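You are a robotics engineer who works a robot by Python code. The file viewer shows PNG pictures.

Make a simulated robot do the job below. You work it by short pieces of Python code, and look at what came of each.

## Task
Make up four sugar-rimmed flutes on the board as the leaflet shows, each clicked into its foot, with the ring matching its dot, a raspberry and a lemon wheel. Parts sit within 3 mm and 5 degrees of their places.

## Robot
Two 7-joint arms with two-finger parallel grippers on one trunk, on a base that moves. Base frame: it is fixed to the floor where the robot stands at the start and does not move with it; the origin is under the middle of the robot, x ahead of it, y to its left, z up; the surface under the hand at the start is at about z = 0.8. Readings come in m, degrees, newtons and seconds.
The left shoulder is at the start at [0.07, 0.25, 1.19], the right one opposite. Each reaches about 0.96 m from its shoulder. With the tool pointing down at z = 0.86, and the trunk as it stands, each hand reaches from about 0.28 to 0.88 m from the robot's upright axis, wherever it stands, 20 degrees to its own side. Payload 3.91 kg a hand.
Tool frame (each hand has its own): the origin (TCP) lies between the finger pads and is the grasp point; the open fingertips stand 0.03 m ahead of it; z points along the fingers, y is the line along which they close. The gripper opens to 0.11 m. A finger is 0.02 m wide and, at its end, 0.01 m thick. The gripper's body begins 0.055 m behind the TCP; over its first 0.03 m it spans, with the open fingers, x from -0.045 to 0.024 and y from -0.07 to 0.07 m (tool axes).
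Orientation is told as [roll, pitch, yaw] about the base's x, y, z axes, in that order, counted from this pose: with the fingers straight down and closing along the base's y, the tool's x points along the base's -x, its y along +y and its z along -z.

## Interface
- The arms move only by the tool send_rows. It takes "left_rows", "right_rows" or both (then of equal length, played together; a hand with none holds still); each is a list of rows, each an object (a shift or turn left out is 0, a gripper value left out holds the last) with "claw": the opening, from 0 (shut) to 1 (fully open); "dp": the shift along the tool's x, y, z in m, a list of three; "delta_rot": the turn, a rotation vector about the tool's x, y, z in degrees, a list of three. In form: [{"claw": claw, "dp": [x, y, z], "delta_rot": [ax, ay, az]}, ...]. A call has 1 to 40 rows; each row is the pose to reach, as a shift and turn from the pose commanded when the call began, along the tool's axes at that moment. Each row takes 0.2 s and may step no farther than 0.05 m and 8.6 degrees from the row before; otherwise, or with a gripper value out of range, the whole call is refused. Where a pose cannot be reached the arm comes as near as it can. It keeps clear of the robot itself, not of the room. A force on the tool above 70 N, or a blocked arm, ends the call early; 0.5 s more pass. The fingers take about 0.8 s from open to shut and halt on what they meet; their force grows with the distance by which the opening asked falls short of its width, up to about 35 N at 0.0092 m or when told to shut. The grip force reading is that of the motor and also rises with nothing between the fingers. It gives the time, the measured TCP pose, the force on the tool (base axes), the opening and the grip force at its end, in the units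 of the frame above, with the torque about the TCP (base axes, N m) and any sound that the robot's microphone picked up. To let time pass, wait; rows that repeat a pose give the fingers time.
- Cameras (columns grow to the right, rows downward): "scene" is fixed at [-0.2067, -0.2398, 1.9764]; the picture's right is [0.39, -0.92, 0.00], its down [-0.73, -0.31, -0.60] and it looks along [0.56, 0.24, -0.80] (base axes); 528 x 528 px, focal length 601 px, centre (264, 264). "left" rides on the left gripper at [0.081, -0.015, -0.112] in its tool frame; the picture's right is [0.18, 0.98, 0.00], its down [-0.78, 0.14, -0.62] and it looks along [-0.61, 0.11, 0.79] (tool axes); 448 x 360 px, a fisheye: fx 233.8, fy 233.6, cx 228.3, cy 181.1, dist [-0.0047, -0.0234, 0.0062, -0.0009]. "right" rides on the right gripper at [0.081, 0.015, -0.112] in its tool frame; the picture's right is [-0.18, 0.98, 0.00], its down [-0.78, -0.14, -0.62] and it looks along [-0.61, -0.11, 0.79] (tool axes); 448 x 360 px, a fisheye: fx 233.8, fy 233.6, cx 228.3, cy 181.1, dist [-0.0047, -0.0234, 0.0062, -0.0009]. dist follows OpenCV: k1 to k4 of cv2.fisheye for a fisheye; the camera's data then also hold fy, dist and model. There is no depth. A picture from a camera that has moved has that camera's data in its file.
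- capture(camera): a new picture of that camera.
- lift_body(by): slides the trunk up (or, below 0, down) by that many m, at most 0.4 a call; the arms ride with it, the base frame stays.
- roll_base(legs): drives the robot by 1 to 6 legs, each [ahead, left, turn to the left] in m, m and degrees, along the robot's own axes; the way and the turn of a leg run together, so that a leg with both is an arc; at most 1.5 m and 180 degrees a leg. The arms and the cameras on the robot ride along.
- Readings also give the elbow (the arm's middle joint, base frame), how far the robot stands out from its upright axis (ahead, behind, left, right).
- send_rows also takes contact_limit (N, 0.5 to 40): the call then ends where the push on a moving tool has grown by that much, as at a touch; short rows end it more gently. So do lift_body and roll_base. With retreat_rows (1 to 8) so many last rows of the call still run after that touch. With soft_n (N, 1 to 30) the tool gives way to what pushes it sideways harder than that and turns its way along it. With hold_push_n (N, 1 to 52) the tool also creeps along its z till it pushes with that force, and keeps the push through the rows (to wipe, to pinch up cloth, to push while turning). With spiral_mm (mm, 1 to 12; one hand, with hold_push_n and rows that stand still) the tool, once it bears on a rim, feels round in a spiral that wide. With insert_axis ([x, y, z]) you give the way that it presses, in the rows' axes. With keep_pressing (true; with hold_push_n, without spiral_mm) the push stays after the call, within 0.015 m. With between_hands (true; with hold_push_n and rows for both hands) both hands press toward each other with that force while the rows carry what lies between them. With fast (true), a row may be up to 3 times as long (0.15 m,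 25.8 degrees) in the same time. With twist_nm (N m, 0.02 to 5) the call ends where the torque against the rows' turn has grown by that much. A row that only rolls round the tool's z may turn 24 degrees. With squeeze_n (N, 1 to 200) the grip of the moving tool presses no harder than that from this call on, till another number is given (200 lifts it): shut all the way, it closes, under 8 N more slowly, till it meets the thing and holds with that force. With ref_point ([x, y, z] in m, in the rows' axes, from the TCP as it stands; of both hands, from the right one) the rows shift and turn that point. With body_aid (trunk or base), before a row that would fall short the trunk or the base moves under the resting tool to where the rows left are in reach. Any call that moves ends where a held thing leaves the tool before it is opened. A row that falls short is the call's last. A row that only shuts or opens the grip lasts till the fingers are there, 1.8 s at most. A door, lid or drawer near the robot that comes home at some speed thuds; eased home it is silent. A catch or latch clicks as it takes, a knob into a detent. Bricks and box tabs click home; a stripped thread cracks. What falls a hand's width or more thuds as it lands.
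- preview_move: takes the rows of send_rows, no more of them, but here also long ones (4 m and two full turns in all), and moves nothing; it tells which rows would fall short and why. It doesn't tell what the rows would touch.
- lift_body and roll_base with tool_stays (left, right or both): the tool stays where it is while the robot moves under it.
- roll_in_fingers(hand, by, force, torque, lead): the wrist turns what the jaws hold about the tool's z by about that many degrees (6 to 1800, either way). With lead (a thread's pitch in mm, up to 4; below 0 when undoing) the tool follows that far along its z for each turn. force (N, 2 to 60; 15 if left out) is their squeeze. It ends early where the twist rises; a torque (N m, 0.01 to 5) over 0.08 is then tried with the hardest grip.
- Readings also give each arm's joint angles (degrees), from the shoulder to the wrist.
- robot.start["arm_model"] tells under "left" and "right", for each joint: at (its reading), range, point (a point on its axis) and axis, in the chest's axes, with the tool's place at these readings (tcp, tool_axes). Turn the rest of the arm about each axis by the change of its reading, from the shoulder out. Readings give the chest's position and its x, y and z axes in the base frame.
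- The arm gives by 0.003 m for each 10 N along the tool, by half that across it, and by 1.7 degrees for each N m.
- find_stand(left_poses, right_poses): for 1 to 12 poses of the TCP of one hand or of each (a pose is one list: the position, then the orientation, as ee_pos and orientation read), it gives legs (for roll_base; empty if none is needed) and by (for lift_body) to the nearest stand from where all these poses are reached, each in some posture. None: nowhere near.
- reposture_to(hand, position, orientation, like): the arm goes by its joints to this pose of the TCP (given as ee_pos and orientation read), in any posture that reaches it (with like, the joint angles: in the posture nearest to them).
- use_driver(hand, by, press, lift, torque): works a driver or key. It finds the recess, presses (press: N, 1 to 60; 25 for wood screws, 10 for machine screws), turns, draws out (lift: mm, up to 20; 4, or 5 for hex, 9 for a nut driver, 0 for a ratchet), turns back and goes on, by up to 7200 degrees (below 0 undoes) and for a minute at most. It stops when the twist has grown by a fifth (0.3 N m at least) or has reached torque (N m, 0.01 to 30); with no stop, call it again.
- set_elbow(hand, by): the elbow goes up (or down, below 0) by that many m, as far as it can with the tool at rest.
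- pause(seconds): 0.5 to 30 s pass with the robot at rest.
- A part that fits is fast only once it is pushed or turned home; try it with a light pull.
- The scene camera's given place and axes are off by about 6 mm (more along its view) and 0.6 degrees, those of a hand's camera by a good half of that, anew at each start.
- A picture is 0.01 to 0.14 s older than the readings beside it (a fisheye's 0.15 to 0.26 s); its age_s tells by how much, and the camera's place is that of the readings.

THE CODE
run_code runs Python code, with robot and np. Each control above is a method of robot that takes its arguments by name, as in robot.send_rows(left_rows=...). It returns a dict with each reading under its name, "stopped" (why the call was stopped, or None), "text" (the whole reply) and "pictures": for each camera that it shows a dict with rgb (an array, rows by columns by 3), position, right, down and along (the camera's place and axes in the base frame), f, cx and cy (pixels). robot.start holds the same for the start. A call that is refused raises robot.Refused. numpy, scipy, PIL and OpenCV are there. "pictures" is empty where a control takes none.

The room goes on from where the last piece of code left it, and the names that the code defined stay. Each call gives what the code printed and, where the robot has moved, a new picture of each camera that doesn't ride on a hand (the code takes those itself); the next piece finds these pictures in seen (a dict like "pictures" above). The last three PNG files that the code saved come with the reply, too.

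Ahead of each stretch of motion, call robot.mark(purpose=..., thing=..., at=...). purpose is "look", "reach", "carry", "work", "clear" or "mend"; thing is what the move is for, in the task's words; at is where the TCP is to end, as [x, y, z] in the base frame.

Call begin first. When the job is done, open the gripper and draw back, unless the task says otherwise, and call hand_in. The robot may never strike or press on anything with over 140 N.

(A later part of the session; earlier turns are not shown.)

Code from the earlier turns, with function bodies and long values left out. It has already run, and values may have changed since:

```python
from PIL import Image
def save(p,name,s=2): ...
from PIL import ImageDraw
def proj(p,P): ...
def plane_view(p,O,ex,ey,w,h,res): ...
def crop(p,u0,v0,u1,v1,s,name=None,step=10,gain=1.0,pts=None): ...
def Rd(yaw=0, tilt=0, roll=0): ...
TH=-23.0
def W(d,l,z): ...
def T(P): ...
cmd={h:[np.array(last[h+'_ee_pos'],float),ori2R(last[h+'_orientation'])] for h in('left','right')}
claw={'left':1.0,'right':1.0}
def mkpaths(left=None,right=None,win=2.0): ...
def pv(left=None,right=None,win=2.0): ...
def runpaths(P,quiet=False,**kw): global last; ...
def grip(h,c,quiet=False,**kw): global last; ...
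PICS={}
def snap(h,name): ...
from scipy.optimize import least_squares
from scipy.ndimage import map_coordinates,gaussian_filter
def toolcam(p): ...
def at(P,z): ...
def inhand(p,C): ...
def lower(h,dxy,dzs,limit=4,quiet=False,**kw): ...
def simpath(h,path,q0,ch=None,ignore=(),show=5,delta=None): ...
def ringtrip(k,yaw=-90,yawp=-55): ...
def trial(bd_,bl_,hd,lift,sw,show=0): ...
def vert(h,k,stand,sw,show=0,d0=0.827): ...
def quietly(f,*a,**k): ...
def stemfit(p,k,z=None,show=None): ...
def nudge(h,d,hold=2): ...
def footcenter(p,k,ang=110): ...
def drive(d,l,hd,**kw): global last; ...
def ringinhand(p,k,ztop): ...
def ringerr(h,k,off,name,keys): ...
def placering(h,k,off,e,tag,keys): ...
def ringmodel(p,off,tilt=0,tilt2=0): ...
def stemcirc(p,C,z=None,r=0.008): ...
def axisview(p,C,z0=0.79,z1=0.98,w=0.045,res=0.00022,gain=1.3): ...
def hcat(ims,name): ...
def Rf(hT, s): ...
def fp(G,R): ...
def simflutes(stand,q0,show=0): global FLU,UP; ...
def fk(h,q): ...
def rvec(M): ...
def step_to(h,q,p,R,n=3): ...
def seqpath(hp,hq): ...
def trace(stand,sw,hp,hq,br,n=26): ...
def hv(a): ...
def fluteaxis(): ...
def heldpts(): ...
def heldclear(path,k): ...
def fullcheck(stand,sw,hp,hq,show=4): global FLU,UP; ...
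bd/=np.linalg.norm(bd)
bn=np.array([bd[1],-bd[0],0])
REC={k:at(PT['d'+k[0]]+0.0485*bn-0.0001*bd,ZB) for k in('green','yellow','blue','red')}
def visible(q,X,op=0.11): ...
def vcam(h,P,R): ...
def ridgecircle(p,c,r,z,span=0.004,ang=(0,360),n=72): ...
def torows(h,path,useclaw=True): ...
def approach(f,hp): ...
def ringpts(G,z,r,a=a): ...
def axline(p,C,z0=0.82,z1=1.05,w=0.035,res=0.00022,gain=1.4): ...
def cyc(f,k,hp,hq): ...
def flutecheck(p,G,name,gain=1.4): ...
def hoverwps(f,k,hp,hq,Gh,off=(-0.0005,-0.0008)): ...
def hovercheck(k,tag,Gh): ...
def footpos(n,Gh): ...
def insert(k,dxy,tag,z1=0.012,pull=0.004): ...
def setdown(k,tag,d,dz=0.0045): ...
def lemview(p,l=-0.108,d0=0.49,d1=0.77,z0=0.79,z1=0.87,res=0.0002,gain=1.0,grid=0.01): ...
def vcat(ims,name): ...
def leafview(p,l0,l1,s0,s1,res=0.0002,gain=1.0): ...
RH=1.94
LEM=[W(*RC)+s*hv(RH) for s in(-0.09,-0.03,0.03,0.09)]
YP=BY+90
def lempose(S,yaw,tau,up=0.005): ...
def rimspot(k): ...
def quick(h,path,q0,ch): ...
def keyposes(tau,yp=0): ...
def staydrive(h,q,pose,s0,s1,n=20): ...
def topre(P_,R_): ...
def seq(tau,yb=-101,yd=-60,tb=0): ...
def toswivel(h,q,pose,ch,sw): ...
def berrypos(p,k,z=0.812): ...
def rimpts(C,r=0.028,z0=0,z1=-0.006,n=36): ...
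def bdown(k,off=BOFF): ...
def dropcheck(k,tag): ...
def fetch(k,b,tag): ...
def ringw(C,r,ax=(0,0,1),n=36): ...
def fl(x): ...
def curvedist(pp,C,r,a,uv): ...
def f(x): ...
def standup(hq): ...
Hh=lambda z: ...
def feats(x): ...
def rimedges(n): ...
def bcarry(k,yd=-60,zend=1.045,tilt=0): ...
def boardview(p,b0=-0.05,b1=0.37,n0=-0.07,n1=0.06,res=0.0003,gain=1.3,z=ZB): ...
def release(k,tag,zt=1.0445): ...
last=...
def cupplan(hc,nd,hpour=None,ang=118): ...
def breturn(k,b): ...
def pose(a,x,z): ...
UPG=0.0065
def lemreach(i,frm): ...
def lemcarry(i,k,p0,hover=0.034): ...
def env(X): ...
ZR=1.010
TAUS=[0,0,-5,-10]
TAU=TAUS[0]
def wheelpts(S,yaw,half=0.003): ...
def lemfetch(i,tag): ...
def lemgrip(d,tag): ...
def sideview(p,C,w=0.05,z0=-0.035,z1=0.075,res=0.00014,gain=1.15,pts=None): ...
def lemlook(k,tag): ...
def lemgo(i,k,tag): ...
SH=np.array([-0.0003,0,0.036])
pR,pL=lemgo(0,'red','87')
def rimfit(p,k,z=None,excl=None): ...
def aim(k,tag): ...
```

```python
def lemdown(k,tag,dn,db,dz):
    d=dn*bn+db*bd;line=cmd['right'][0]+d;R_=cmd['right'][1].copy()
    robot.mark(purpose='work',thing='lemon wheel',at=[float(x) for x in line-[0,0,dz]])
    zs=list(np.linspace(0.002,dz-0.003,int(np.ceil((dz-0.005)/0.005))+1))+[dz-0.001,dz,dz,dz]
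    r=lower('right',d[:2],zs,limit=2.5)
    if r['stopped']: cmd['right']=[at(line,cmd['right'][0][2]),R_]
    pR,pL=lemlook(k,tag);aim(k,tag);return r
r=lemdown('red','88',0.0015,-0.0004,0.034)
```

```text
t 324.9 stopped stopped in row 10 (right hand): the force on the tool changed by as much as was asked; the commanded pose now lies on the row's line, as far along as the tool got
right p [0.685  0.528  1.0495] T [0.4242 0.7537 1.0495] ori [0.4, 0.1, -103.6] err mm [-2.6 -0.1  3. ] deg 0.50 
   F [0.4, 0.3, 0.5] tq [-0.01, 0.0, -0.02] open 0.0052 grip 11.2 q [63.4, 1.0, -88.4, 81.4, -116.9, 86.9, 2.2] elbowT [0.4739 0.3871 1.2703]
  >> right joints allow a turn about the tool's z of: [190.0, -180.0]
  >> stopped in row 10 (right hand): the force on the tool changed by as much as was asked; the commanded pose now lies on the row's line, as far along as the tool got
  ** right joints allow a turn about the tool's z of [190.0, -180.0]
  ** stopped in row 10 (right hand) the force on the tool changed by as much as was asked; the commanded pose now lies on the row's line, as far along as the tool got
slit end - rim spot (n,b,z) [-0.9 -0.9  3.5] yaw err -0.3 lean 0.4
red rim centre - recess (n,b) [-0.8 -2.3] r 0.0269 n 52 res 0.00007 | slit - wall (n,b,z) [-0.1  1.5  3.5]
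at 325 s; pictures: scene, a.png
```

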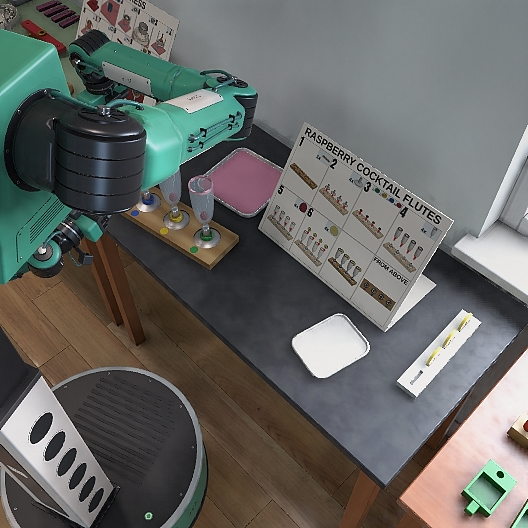

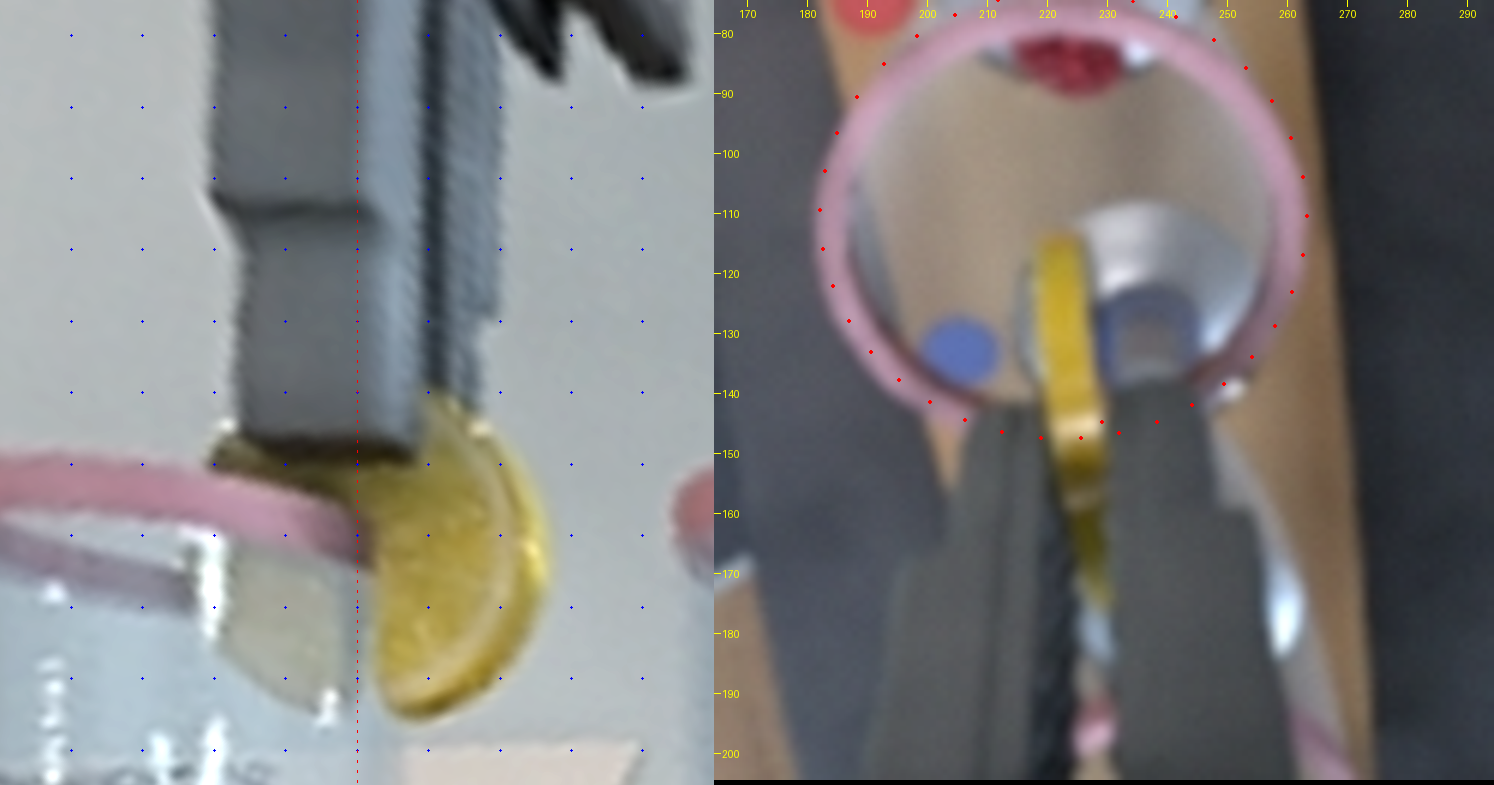

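```python
pL=PICS['L88'];S=rimspot('red')
hcat([sideview(PICS['L87'],S+[0,0,0.0329],0.03,-0.033,0.03,0.00009,1.5),sideview(pL,S,0.03,-0.033,0.03,0.00009,1.7)],'a.png')
```

```text
at 325 s; pictures: a.png
```

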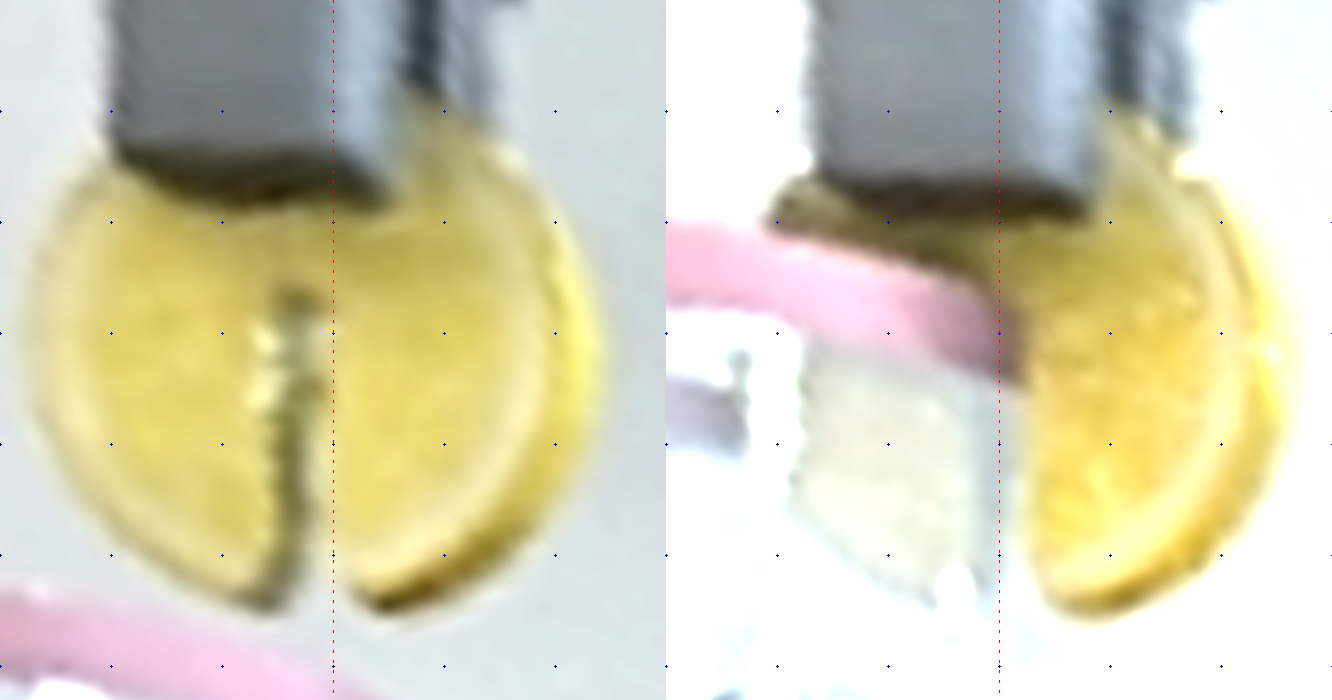

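```python
robot.mark(purpose='clear',thing='lemon wheel',at=[float(x) for x in cmd['right'][0]+[0,0,0.04]])
r=grip('right',0.014)
r=runpaths({'right':[(cmd['right'][0]+[0,0,z],cmd['right'][1],claw['right']) for z in(0.003,0.010,0.018,0.024,0.026)]})
pR,pL=lemlook('red','89');aim('red','89')
```

```text
t 325.6 stopped None
right p [0.6838 0.5299 1.0496] T [0.4224 0.755  1.0496] ori [0.3, 0.1, -103.6] err mm [-3.8  1.8  0.1] deg 0.43 
   F [-0.6, -0.2, 0.0] tq [-0.01, -0.03, -0.04] open 0.0145 grip 0.1 q [63.4, 1.0, -88.4, 81.6, -116.9, 87.0, 2.2] elbowT [0.4739 0.3871 1.2703]
  >> right joints allow a turn about the tool's z of: [190.0, -180.0]
  ** left_mean force [0.39, -0.01, 0.32]
  ** right_mean force [0.34, -0.34, 0.18]
  ** right joints allow a turn about the tool's z of [190.0, -180.0]
t 326.8 stopped None
right p [0.6854 0.529  1.0757] T [0.4242 0.7548 1.0757] ori [0.4, 0.1, -103.7] err mm [-2.2  0.9  0.2] deg 0.45 
   F [-0.5, -0.5, -0.2] tq [0.04, 0.0, 0.0] open 0.0145 grip 0.1 q [65.2, 1.4, -87.2, 83.8, -115.3, 89.2, 3.3] elbowT [0.4825 0.3869 1.278 ]
  >> right joints allow a turn about the tool's z of: [190.0, -180.0]
  ** right joints allow a turn about the tool's z of [190.0, -180.0]
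slit end - rim spot (n,b,z) [-0.8 -0.5 29.6] yaw err -0.2 lean 0.4
red rim centre - recess (n,b) [0.7 0.2] r 0.0269 n 62 res 0.00008 | slit - wall (n,b,z) [-1.5 -0.6 29.6]
at 327 s; pictures: scene, a.png
```

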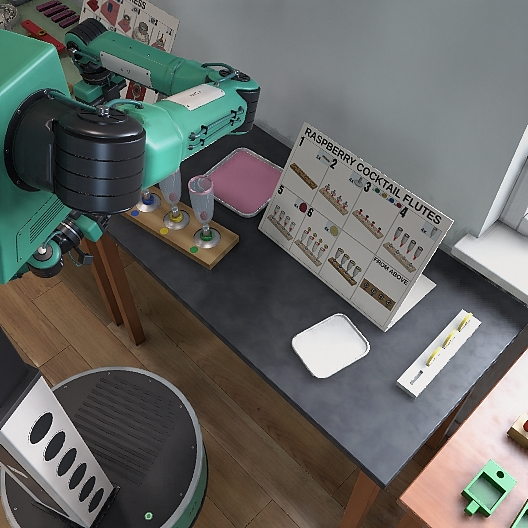

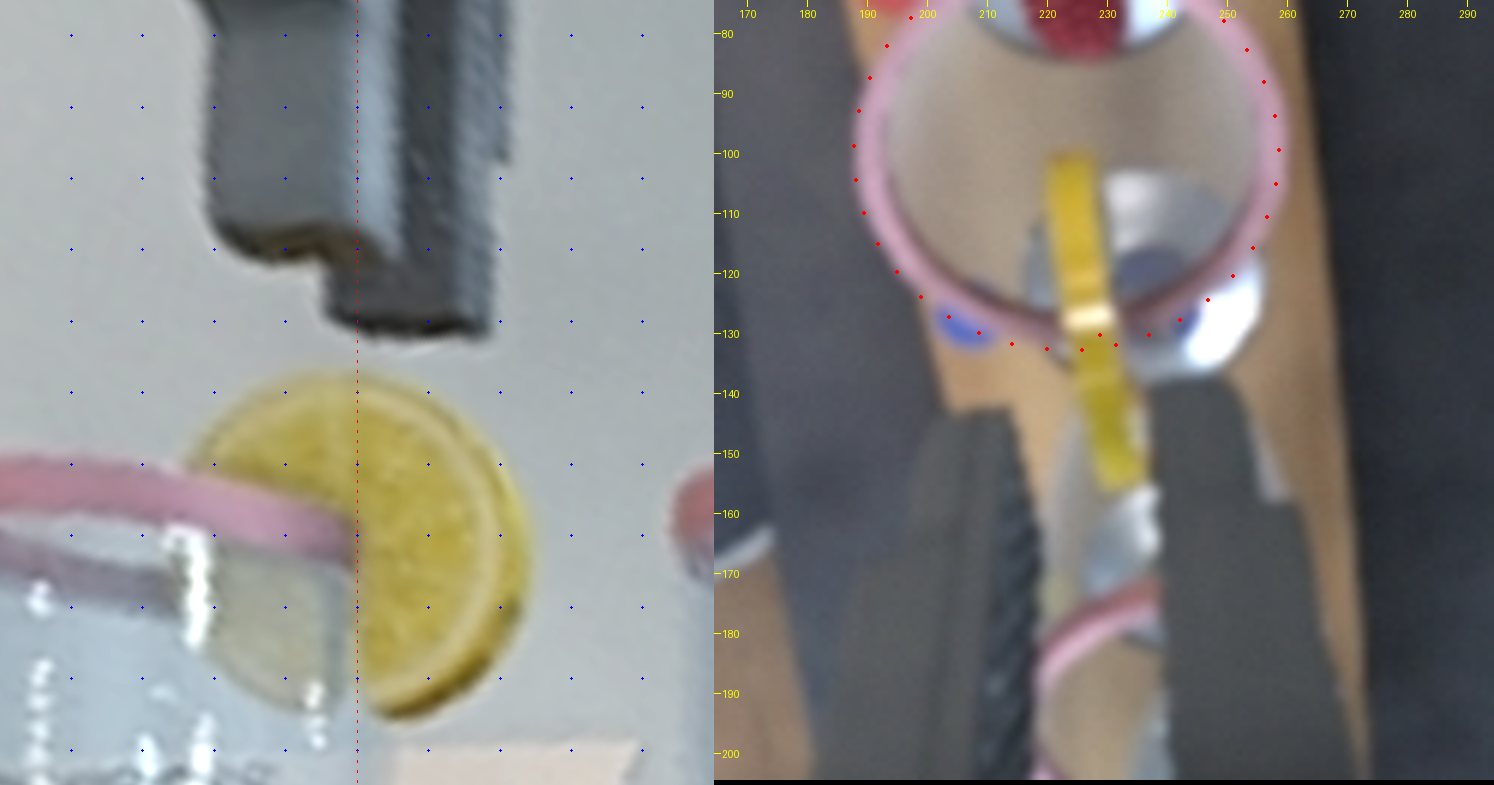

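```python
def wheelcheck(p,k,s=8):
    C,r,n,res=rimfit(p,k);S=at(C,ZR+0.001)-0.0265*bd;pts=proj(p,wheelpts(S,YP,0.0028));u0,v0=(pts.mean(0)-[30,42]).astype(int)
    # fit offset and yaw to the yellow band's middle, row by row
    im=p['rgb'].astype(float);g=(im[...,0]+im[...,1])/2-im[...,2];g=g/(im.sum(2)/3+20)
    obs=[]
    for v in range(int(pts[:,1].min())+3,int(pts[:,1].max())-2):
        uc=pts[abs(pts[:,1]-v)<4,0].mean();us=np.arange(uc-9,uc+9,0.1);x=map_coordinates(g,[0*us+v,us],order=3);m=x>(x.max()+np.median(np.r_[x[:15],x[-15:]]))/2
        if x.max()>0.3 and not m[:5].any() and not m[-5:].any(): obs.append((v,us[m].min(),us[m].max()))
    obs=np.array(obs)
    def sil(x):
        e=np.array([np.cos(np.radians(YP+x[1])),np.sin(np.radians(YP+x[1])),0]);n_=np.array([e[1],-e[0],0]);Cw=S+x[0]*bn-[0,0,0.005]
        q=proj(p,np.vstack([ringw(Cw+h*n_,0.0245,n_,240) for h in(-0.0028,0.0028)]));from scipy.spatial import ConvexHull
        hq_=q[ConvexHull(q).vertices];out=[]
        for v in obs[:,0]:
            a,b=hq_,np.roll(hq_,1,0);c=(a[:,1]-v)*(b[:,1]-v)<0;uu=a[c,0]+(v-a[c,1])/(b[c,1]-a[c,1])*(b[c,0]-a[c,0]);out.append(uu.mean() if len(uu) else np.nan)
        return np.nan_to_num(np.array(out)-obs[:,1:].mean(1))
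    s_=least_squares(sil,[0.0001,0.1],x_scale=[0.001,1],loss='cauchy',f_scale=0.4,diff_step=None,jac=lambda x:np.array([(sil(x+d)-sil(x-d))/(2*d.sum()) for d in np.diag([0.0003,0.5])]).T)
    print(k,'wheel off the line %.1f mm, yaw %.1f deg, rows %d'%(s_.x[0]*1000,s_.x[1],len(obs)))
    return crop(p,u0,v0,u0+60,v0+84,s,gain=1.2,pts=pts)
wheelcheck(PICS['R89'],'red').save('a.png')
```

```text
red wheel off the line -1.4 mm, yaw 0.3 deg, rows 49
at 327 s; pictures: a.png
```

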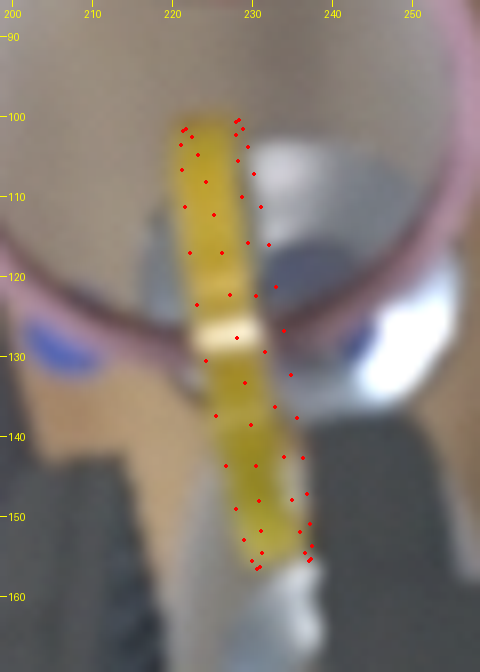

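```python
wheelcheck(PICS['R88'],'red')
_env2=env;WHEELS=['red']
def env(X):
    D=_env2(X)
    for k in WHEELS: D['wheel_'+k]=np.linalg.norm(X-(rimspot(k)-[0,0,0.004]),axis=1)-0.025
    return D
def lemreach(i,frm):
    a=lempose(LEM[i]+LOFF,TH+RH-180,TAU,UPG);y0=np.degrees(np.arctan2(cmd['right'][1][0,1]*-1,cmd['right'][1][1,1]))-TH;y1=RH-180
    Y=lambda s:Rd(TH+y0+(y1-y0)*s,TAU)
    w=[dict(p=at(cmd['right'][0],1.10),v=0.02)]
    d=T(LEM[i])[0]
    w+=[dict(p=W(0.50,0.33,1.10),R=Y(0.35)),dict(p=W(0.52+0.1*(d-0.54),-0.02-0.2*(d-0.54),1.0),R=Y(0.85),c=0.022),dict(p=a['p']+[0,0,0.065],R=a['R']),dict(p=a['p']+[0,0,0.025],v=0.02),dict(p=a['p']+[0,0,0.004],v=0.012),dict(p=a['p'],v=0.004),dict(t=1.2)]
    return w
LOFF=W(-0.002,-0.0012,0.001);TAU=TAUS[1]
cmd['right']=[PICS['R89']['bp'][0].copy(),PICS['R89']['bp'][1].copy()]
lemfetch(1,'90')
```

```text
red wheel off the line -2.4 mm, yaw -2.7 deg, rows 51
right rows 31 margin (20, 'j4', 12) end q [ 37.  73. -89.  58. -71.  40.  -6.] swivel 133  clear: ['finger-wheel_red 0.020@0', 'finger-rack 0.026@29', 'finger-up_blue 0.040@0', 'finger-up_red 0.040@0', 'finger-table 0.041@29']
rows 31 every row is in reach
t 334.2 stopped None
right p [ 0.5055 -0.3331  0.8694] T [ 0.5955 -0.1091  0.8694] ori [-0.1, -0.1, 159.1] err mm [-0.7  0.5 -1.9] deg 0.21 
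   F [0.5, 0.3, 0.8] tq [0.0, 0.01, 0.02] open 0.0216 grip 0.0 q [36.9, 73.8, -89.6, 59.2, -71.9, 39.7, -4.5] elbowT [ 0.3556 -0.0772  1.3418]
  >> right joints allow a turn about the tool's z of: [180.0, -160.0]
  ** right joints allow a turn about the tool's z of [180.0, -160.0]
slit end in hand [ 0.0031 -0.0008  0.0354]
at 334 s; pictures: scene, a.png, b.png, c.png
```

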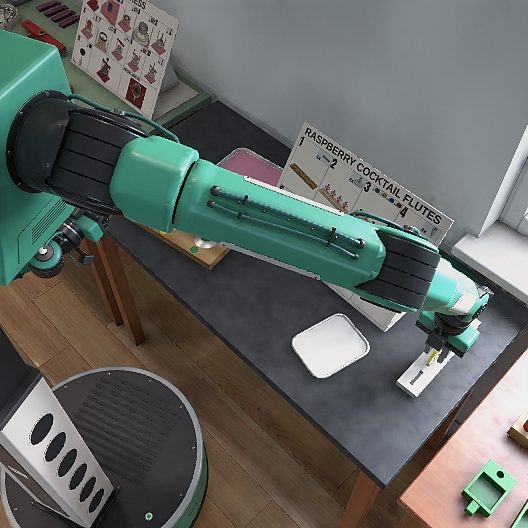

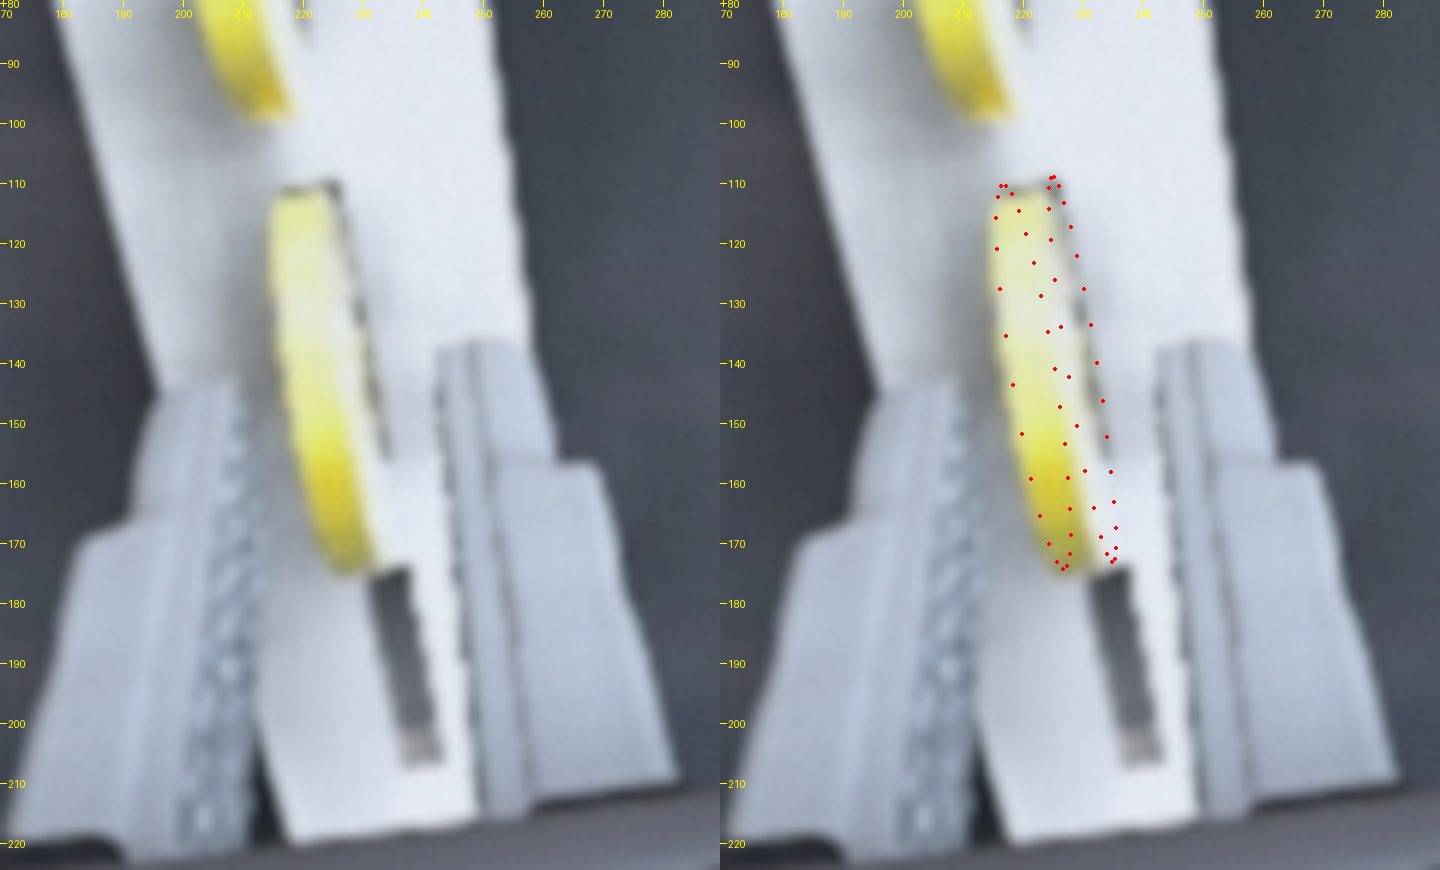

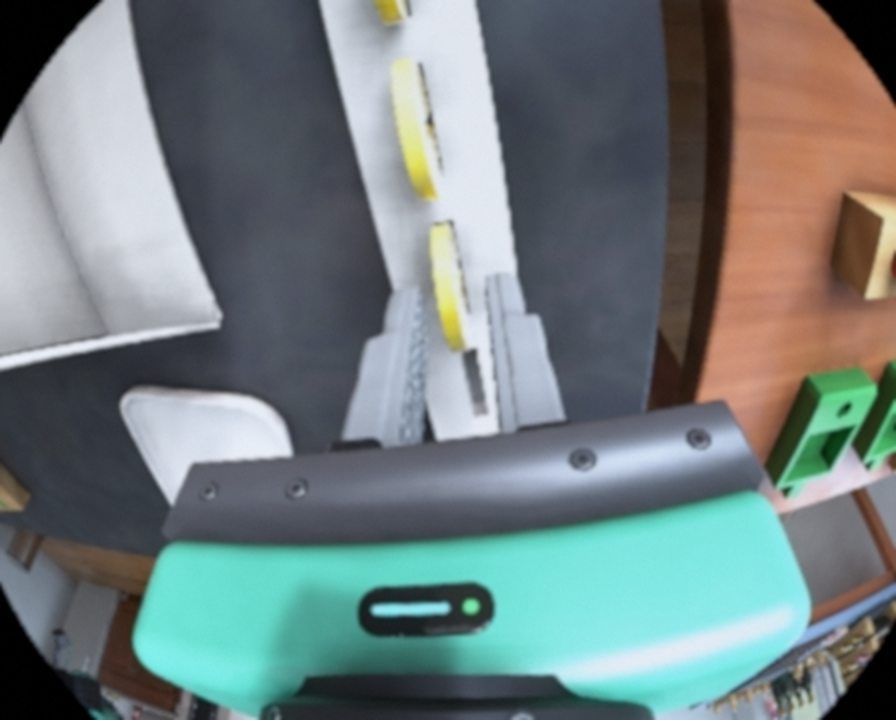

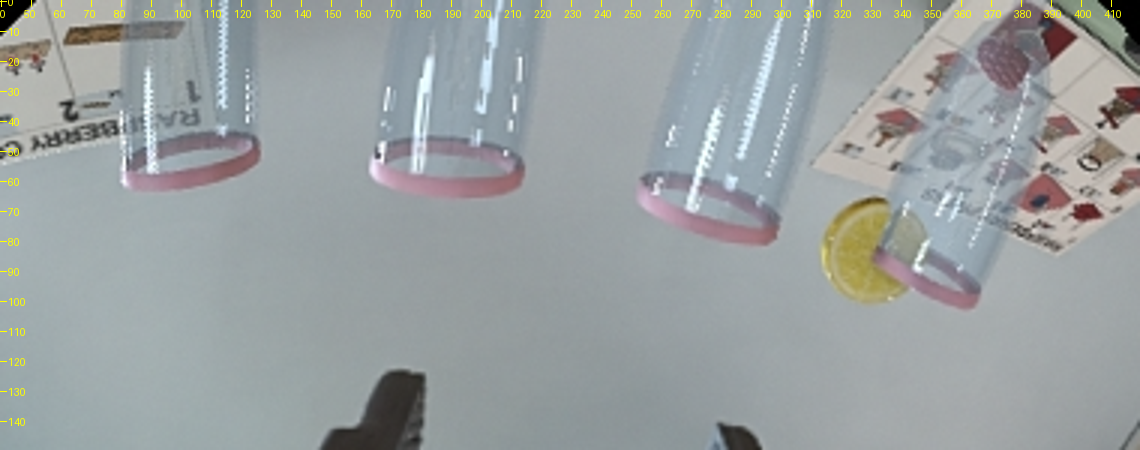

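```python
pR=lemgrip([0.002,-0.0011,-0.0005],'91');print(inhand(pR,LEM[1]))
def inhandview(tag,SHx):
    p=PICS['R'+tag];qq=toolcam(p);dn=np.array([np.sin(np.radians(TAU)),0,np.cos(np.radians(TAU))]);C=SHx+0.005*dn
    pts=np.vstack([ringw(C+[0,h,0],0.0245,(0,1,0),28) for h in(-0.0028,0.0028)]);return crop(p,195,100,265,195,7,pts=proj(qq,pts),gain=1.0)
t_=TAU;TAU=0;a=inhandview('86',np.array([-0.0003,0,0.036]));TAU=t_
hcat([a,inhandview('91',inhand(pR,LEM[1])*[1,0,1]-[0.001,0,0])],'a.png')
```

```text
t 335.5 stopped None
right p [ 0.5076 -0.3327  0.87  ] T [ 0.5972 -0.1079  0.87  ] ori [-0.2, 0.0, 159.1] err mm [-0.9  0.6 -1.8] deg 0.26 
   F [-0.5, 0.0, 0.7] tq [-0.03, -0.01, -0.01] open 0.0055 grip 9.5 q [37.1, 73.7, -89.3, 59.0, -71.7, 40.0, -4.7] elbowT [ 0.356  -0.0781  1.342 ]
  >> right joints allow a turn about the tool's z of: [180.0, -160.0]
  ** left_mean force [0.14, -0.15, 0.1]
  ** right_mean force [0.39, 0.0, 0.69]
  ** right joints allow a turn about the tool's z of [180.0, -160.0]
[0.0005 0.0006 0.0365]
at 336 s; pictures: scene, a.png
```

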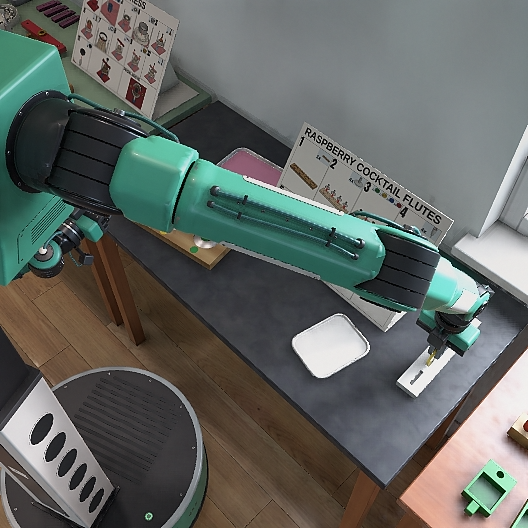

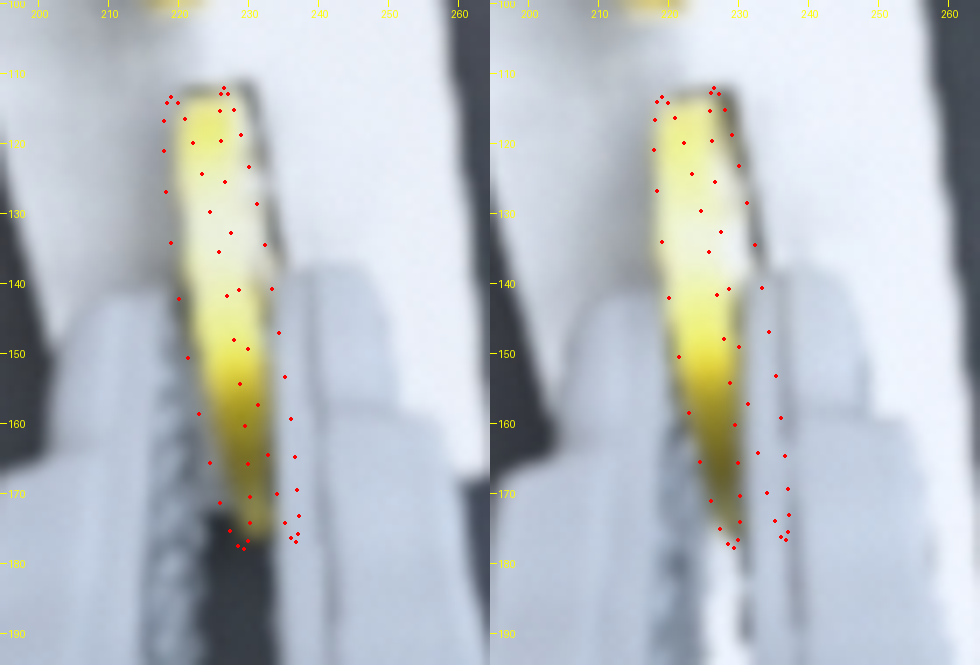

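```python
SH=np.array([-0.0005,0,0.0363])
def rimspot(k): return at(REC[k],ZR)-0.0265*bd
pR,pL=lemgo(1,'blue','92');e,C=aim('blue','92')
```

```text
right rows 29 margin (20, 'j4', 15) end q [  64.   15.  -86.   98. -115.   90.    4.] swivel 74  clear: ['finger-rack 0.029@0', 'finger-up_yellow 0.041@27', 'finger-up_blue 0.041@27', 'finger-table 0.044@0', 'body-leaf 0.070@0']
rows 29 every row is in reach
t 342.0 stopped None
right p [0.6624 0.4325 1.0796] T [0.4408 0.6569 1.0796] ori [-0.1, 0.3, -104.1] err mm [ 0.3  1.  -0.9] deg 0.38 
   F [-0.4, -0.2, -0.2] tq [-0.01, 0.0, -0.03] open 0.0055 grip 9.6 q [63.7, 15.6, -85.8, 99.1, -115.5, 90.5, 4.3] elbowT [0.5067 0.2893 1.2754]
  >> right joints allow a turn about the tool's z of: [190.0, -180.0]
  ** right joints allow a turn about the tool's z of [190.0, -180.0]
slit end - rim spot (n,b,z) [-0.1  0.8 33.5] yaw err 0.2 lean -0.1
blue rim centre - recess (n,b) [0.2 0.3] r 0.0265 n 69 res 0.00014 | slit - wall (n,b,z) [-0.3 -0.  33.5]
at 342 s; pictures: scene, a.png
```

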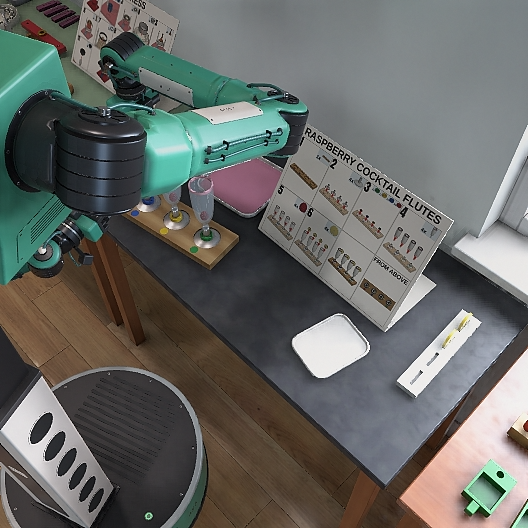

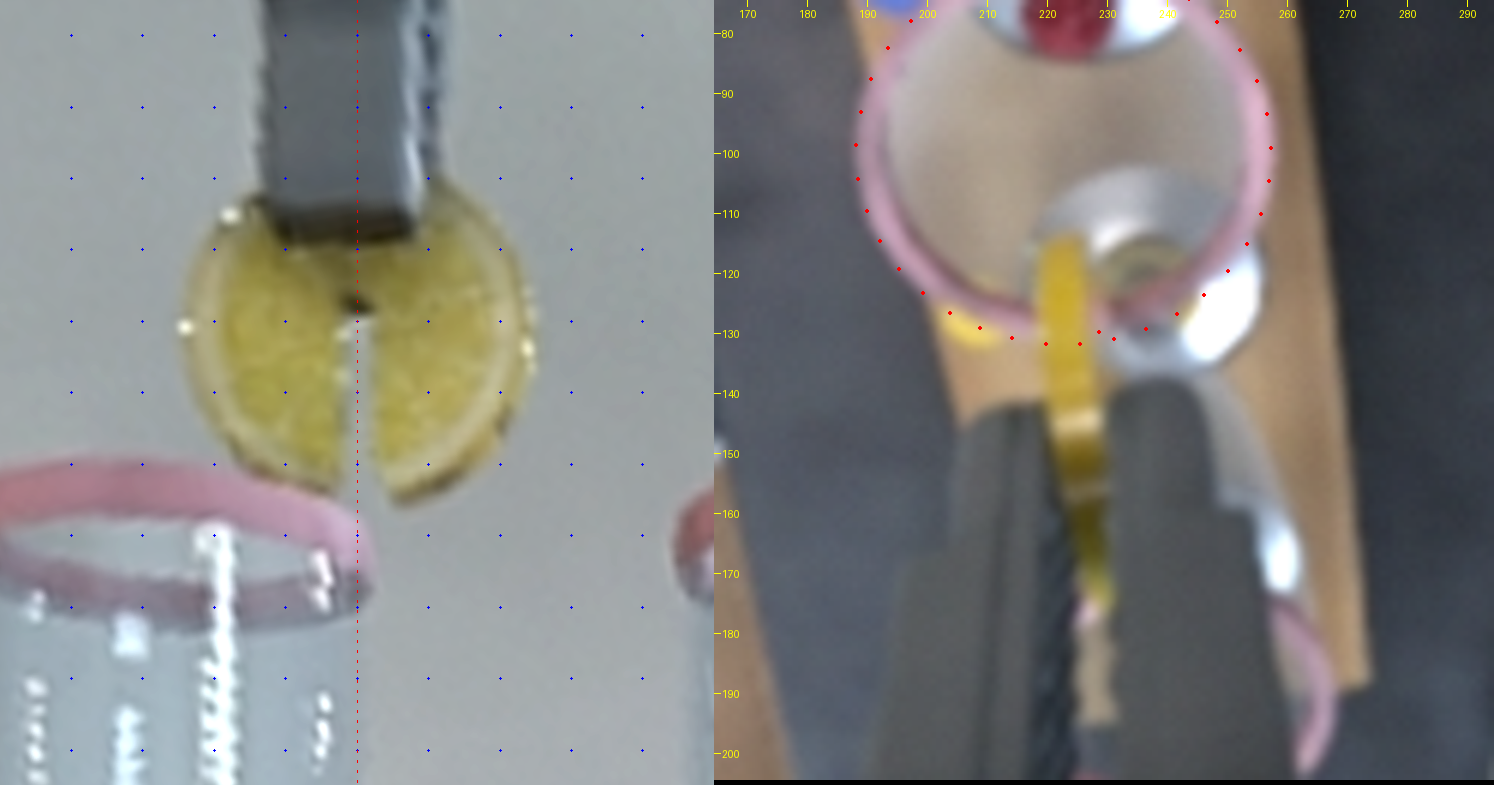

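```python
r=lemdown('blue','93',0.0007,0.0,0.0318)
```

```text
t 344.5 stopped stopped in row 10 (right hand): the force on the tool changed by as much as was asked; the commanded pose now lies on the row's line, as far along as the tool got
right p [0.6621 0.4321 1.049 ] T [0.4406 0.6565 1.049 ] ori [0.1, -0.1, -104.0] err mm [-0.7  0.8  0.3] deg 0.18 
   F [0.5, 0.3, -0.1] tq [0.01, 0.0, 0.0] open 0.0055 grip 9.4 q [61.9, 15.3, -87.7, 96.9, -117.7, 88.1, 3.4] elbowT [0.5002 0.291  1.2621]
  >> right joints allow a turn about the tool's z of: [200.0, -180.0]
  >> stopped in row 10 (right hand): the force on the tool changed by as much as was asked; the commanded pose now lies on the row's line, as far along as the tool got
  ** right joints allow a turn about the tool's z of [200.0, -180.0]
  ** stopped in row 10 (right hand) the force on the tool changed by as much as was asked; the commanded pose now lies on the row's line, as far along as the tool got
slit end - rim spot (n,b,z) [-0.5  0.2  2.8] yaw err 0.1 lean 0.1
blue rim centre - recess (n,b) [-0.5 -1.7] r 0.0267 n 58 res 0.00007 | slit - wall (n,b,z) [0.  1.3 2.8]
at 344 s; pictures: scene, a.png
```

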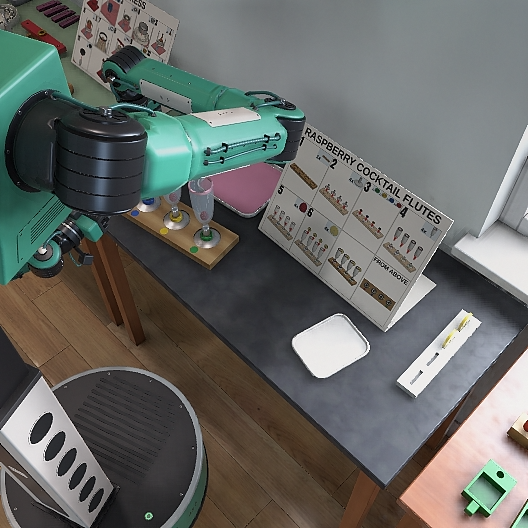

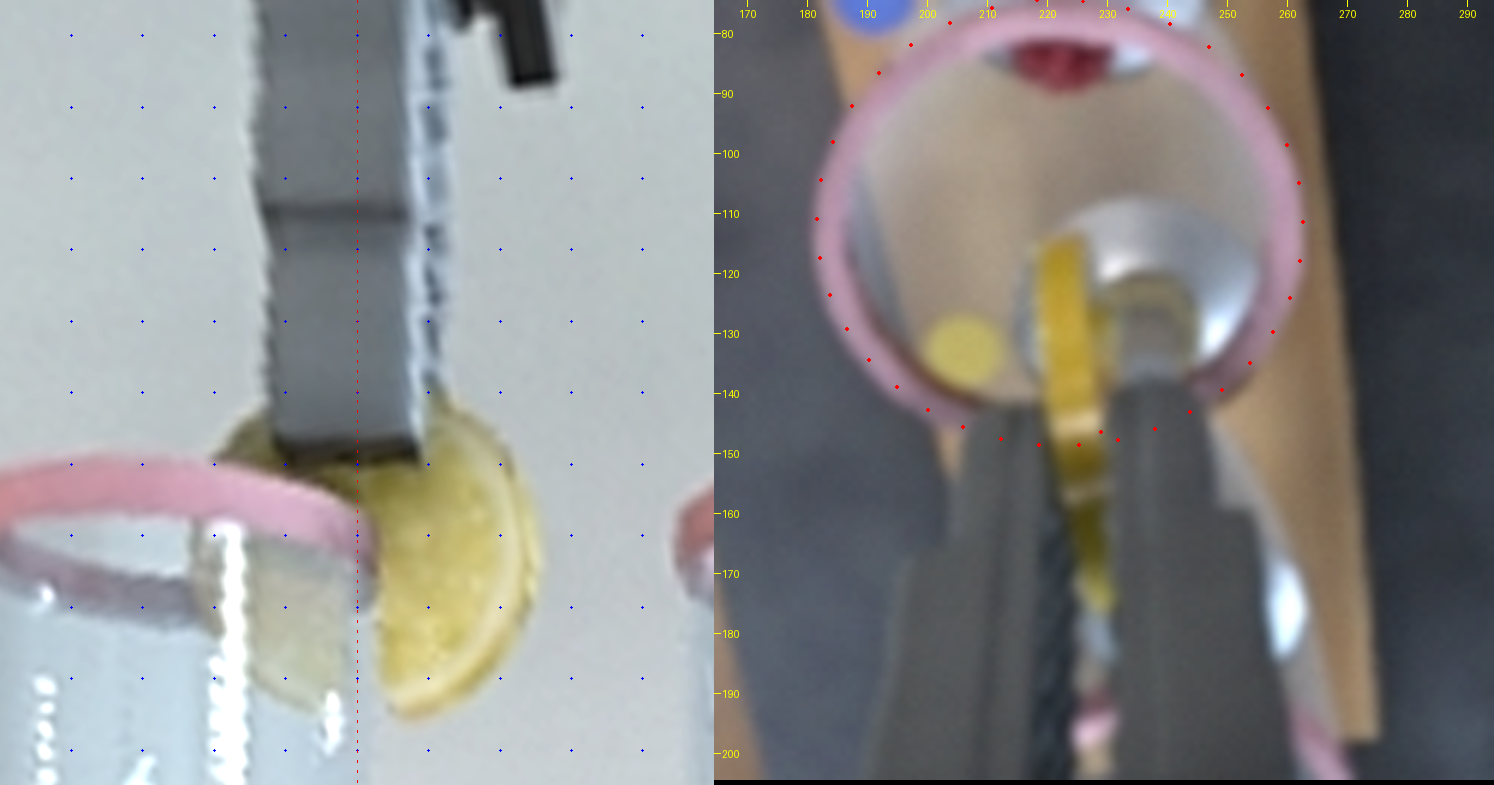

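```python
print(cmd['right'], claw)
robot.mark(purpose='clear',thing='lemon wheel',at=list(cmd['right'][0]+[0,0,0.026]))
grip('right',0.014)
runpaths({'right':[(cmd['right'][0]+[0,0,z],cmd['right'][1],claw['right']) for z in(0.003,0.010,0.018,0.024,0.026)]})
lemlook('blue','94')
wheelcheck(PICS['R94'],'blue')
```

```text
[array([0.6628, 0.4313, 1.049 ]), array([[ 0.2401,  0.9708,  0.    ],
       [ 0.9708, -0.2401,  0.    ],
       [ 0.    ,  0.    , -1.    ]])] {'left': 0.5999999999999999, 'right': 0.01363636363636364}
t 345.2 stopped None
right p [0.6622 0.4318 1.0492] T [0.4408 0.6562 1.0492] ori [0.0, -0.1, -104.1] err mm [-0.6  0.5  0.2] deg 0.23 
   F [0.2, -0.7, 0.3] tq [0.04, -0.02, 0.01] open 0.0143 grip 0.0 q [61.9, 15.3, -87.6, 96.9, -117.6, 88.2, 3.4] elbowT [0.5002 0.291  1.2621]
  >> right joints allow a turn about the tool's z of: [200.0, -180.0]
  ** left_mean force [0.39, 0.25, -0.28]
  ** right_mean force [0.25, 0.32, -0.24]
  ** right joints allow a turn about the tool's z of [200.0, -180.0]
t 346.5 stopped None
right p [0.6622 0.4312 1.0769] T [0.4411 0.6557 1.0769] ori [0.1, -0.1, -104.1] err mm [-0.6 -0.1  1.9] deg 0.25 
   F [-0.4, 0.5, 0.6] tq [0.0, 0.01, 0.01] open 0.0143 grip 0.1 q [63.7, 15.6, -86.2, 99.1, -115.7, 90.5, 4.4] elbowT [0.5061 0.287  1.2755]
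  >> right joints allow a turn about the tool's z of: [190.0, -180.0]
  ** right joints allow a turn about the tool's z of [190.0, -180.0]
slit end - rim spot (n,b,z) [ 0.1 -1.2 30.3] yaw err 0.2 lean 0.1
blue wheel off the line -1.5 mm, yaw 0.9 deg, rows 51
at 347 s; pictures: scene, a.png
```

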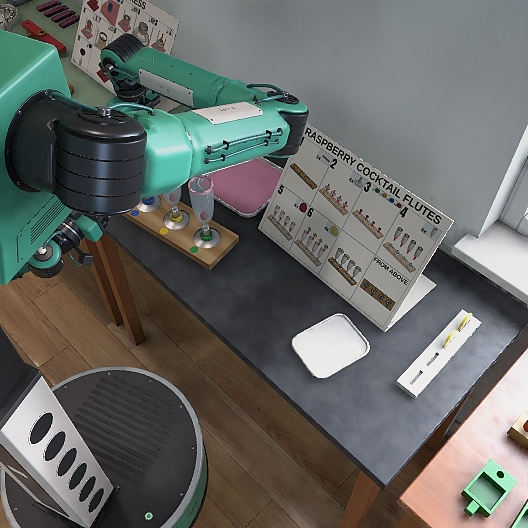

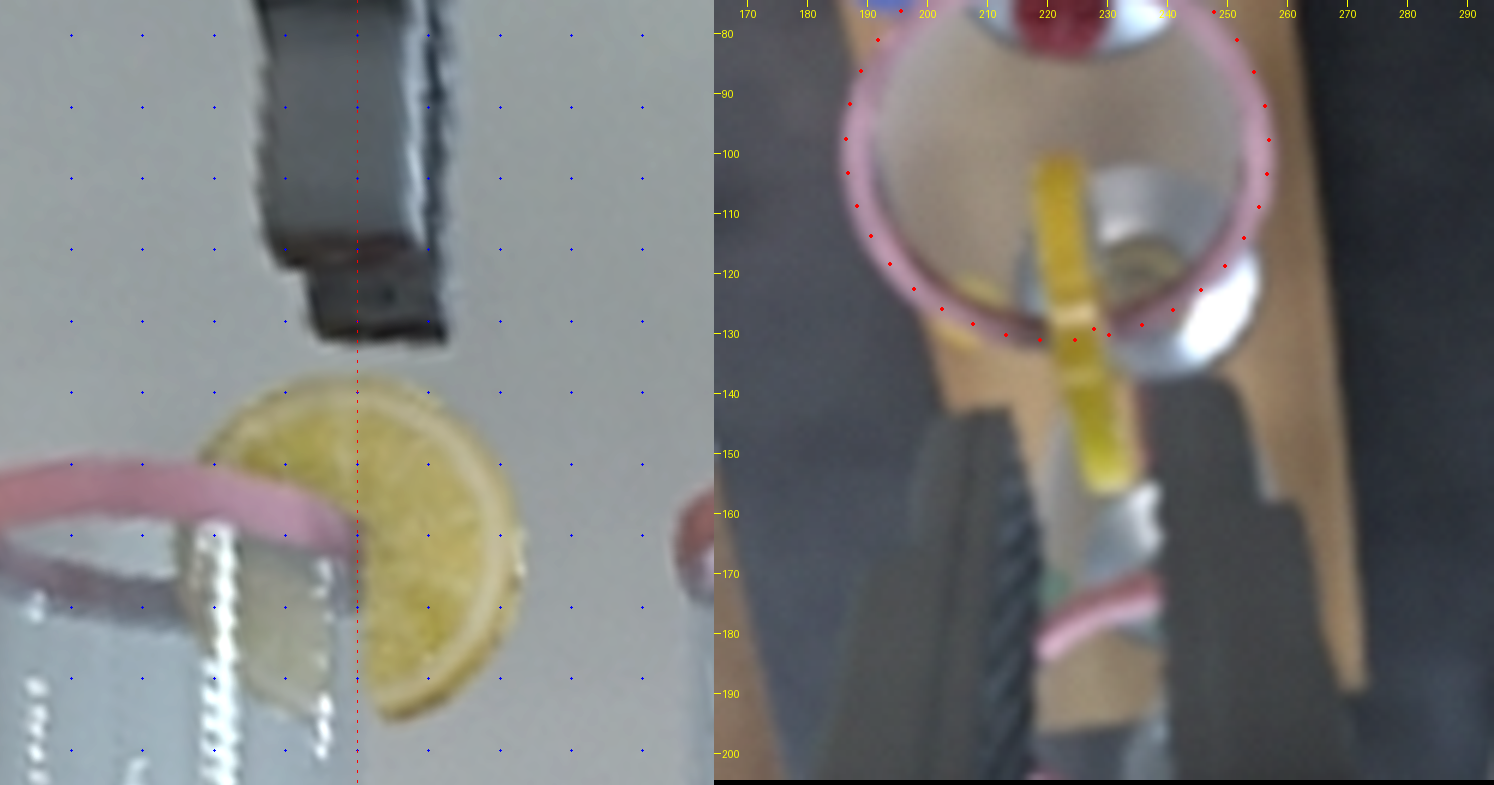

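```python
WHEELS.append('blue')
print(LOFF,SH,TAU,LEM,RH,UPG)
save(PICS['L94'],'b.png');save(PICS['R94'],'c.png')
```

```text
[-0.0023 -0.0003  0.001 ] [-0.0005  0.      0.0363] 0 [array([ 0.4525, -0.3117,  0.8338]), array([ 0.5085, -0.3333,  0.8338]), array([ 0.5645, -0.3549,  0.8338]), array([ 0.6205, -0.3764,  0.8338])] 1.94 0.0065
at 347 s; pictures: b.png, c.png
```

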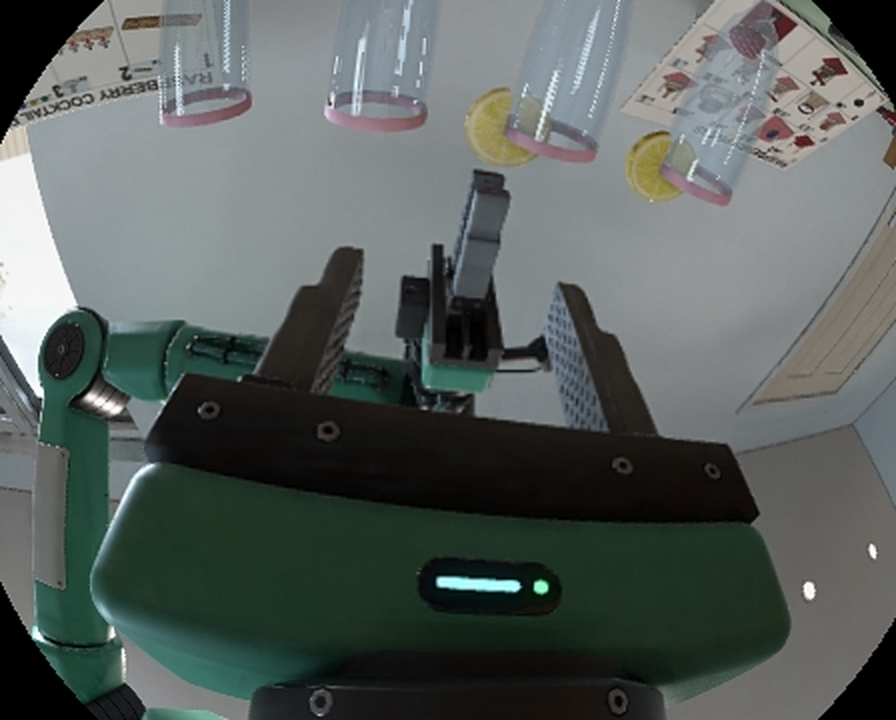

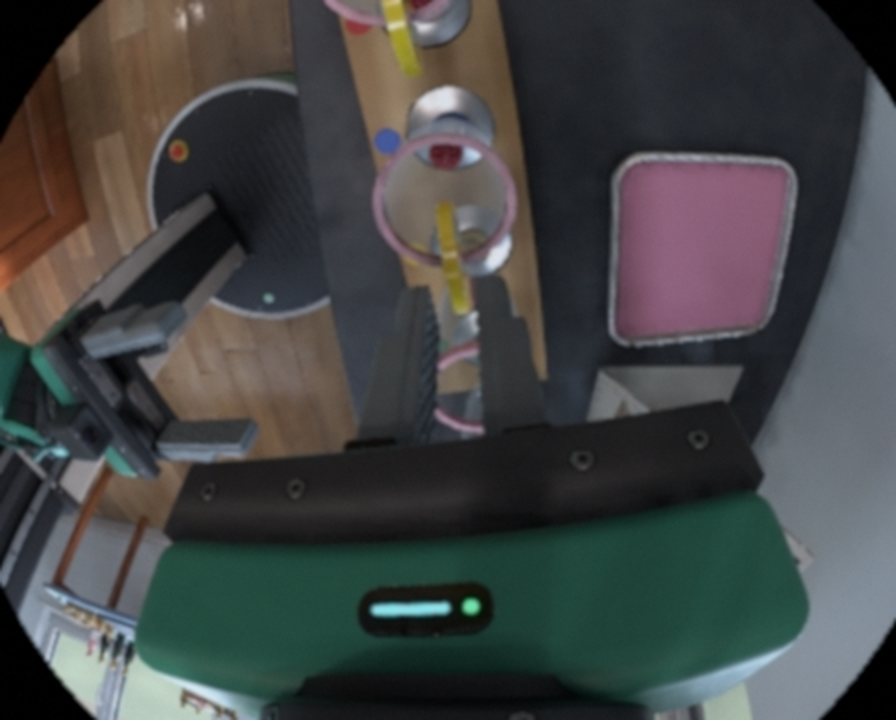

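```python
pR=PICS['R94'];cmd['right']=[pR['bp'][0].copy(),pR['bp'][1].copy()]
TAU=TAUS[2];LOFF=W(0,0,0.001)-W(0,0,0)
print(LOFF)
lemfetch(2,'95')
```

```text
[0.    0.    0.001]
right rows 29 margin (18, 'j4', 9) end q [ 38.  68. -84.  48. -71.  41. -10.] swivel 126  clear: ['finger-wheel_blue 0.021@0', 'finger-rack 0.025@27', 'finger-table 0.040@27', 'finger-up_blue 0.042@0', 'finger-up_yellow 0.042@0']
rows 29 every row is in reach
t 352.9 stopped None
right p [ 0.5631 -0.3536  0.8665] T [ 0.6565 -0.1055  0.8665] ori [-0.1, 5.2, 159.1] err mm [ 1.   0.3 -4.7] deg 0.28 
   F [0.5, 0.7, -1.1] tq [0.02, -0.01, -0.02] open 0.0238 grip 0.0 q [37.9, 68.2, -84.9, 49.1, -70.7, 40.1, -9.8] elbowT [ 0.3751 -0.0562  1.3134]
  >> right joints allow a turn about the tool's z of: [190.0, -160.0]
  ** right joints allow a turn about the tool's z of [190.0, -160.0]
slit end in hand [-0.0009  0.0005  0.0324]
at 353 s; pictures: scene, a.png, b.png, c.png
```

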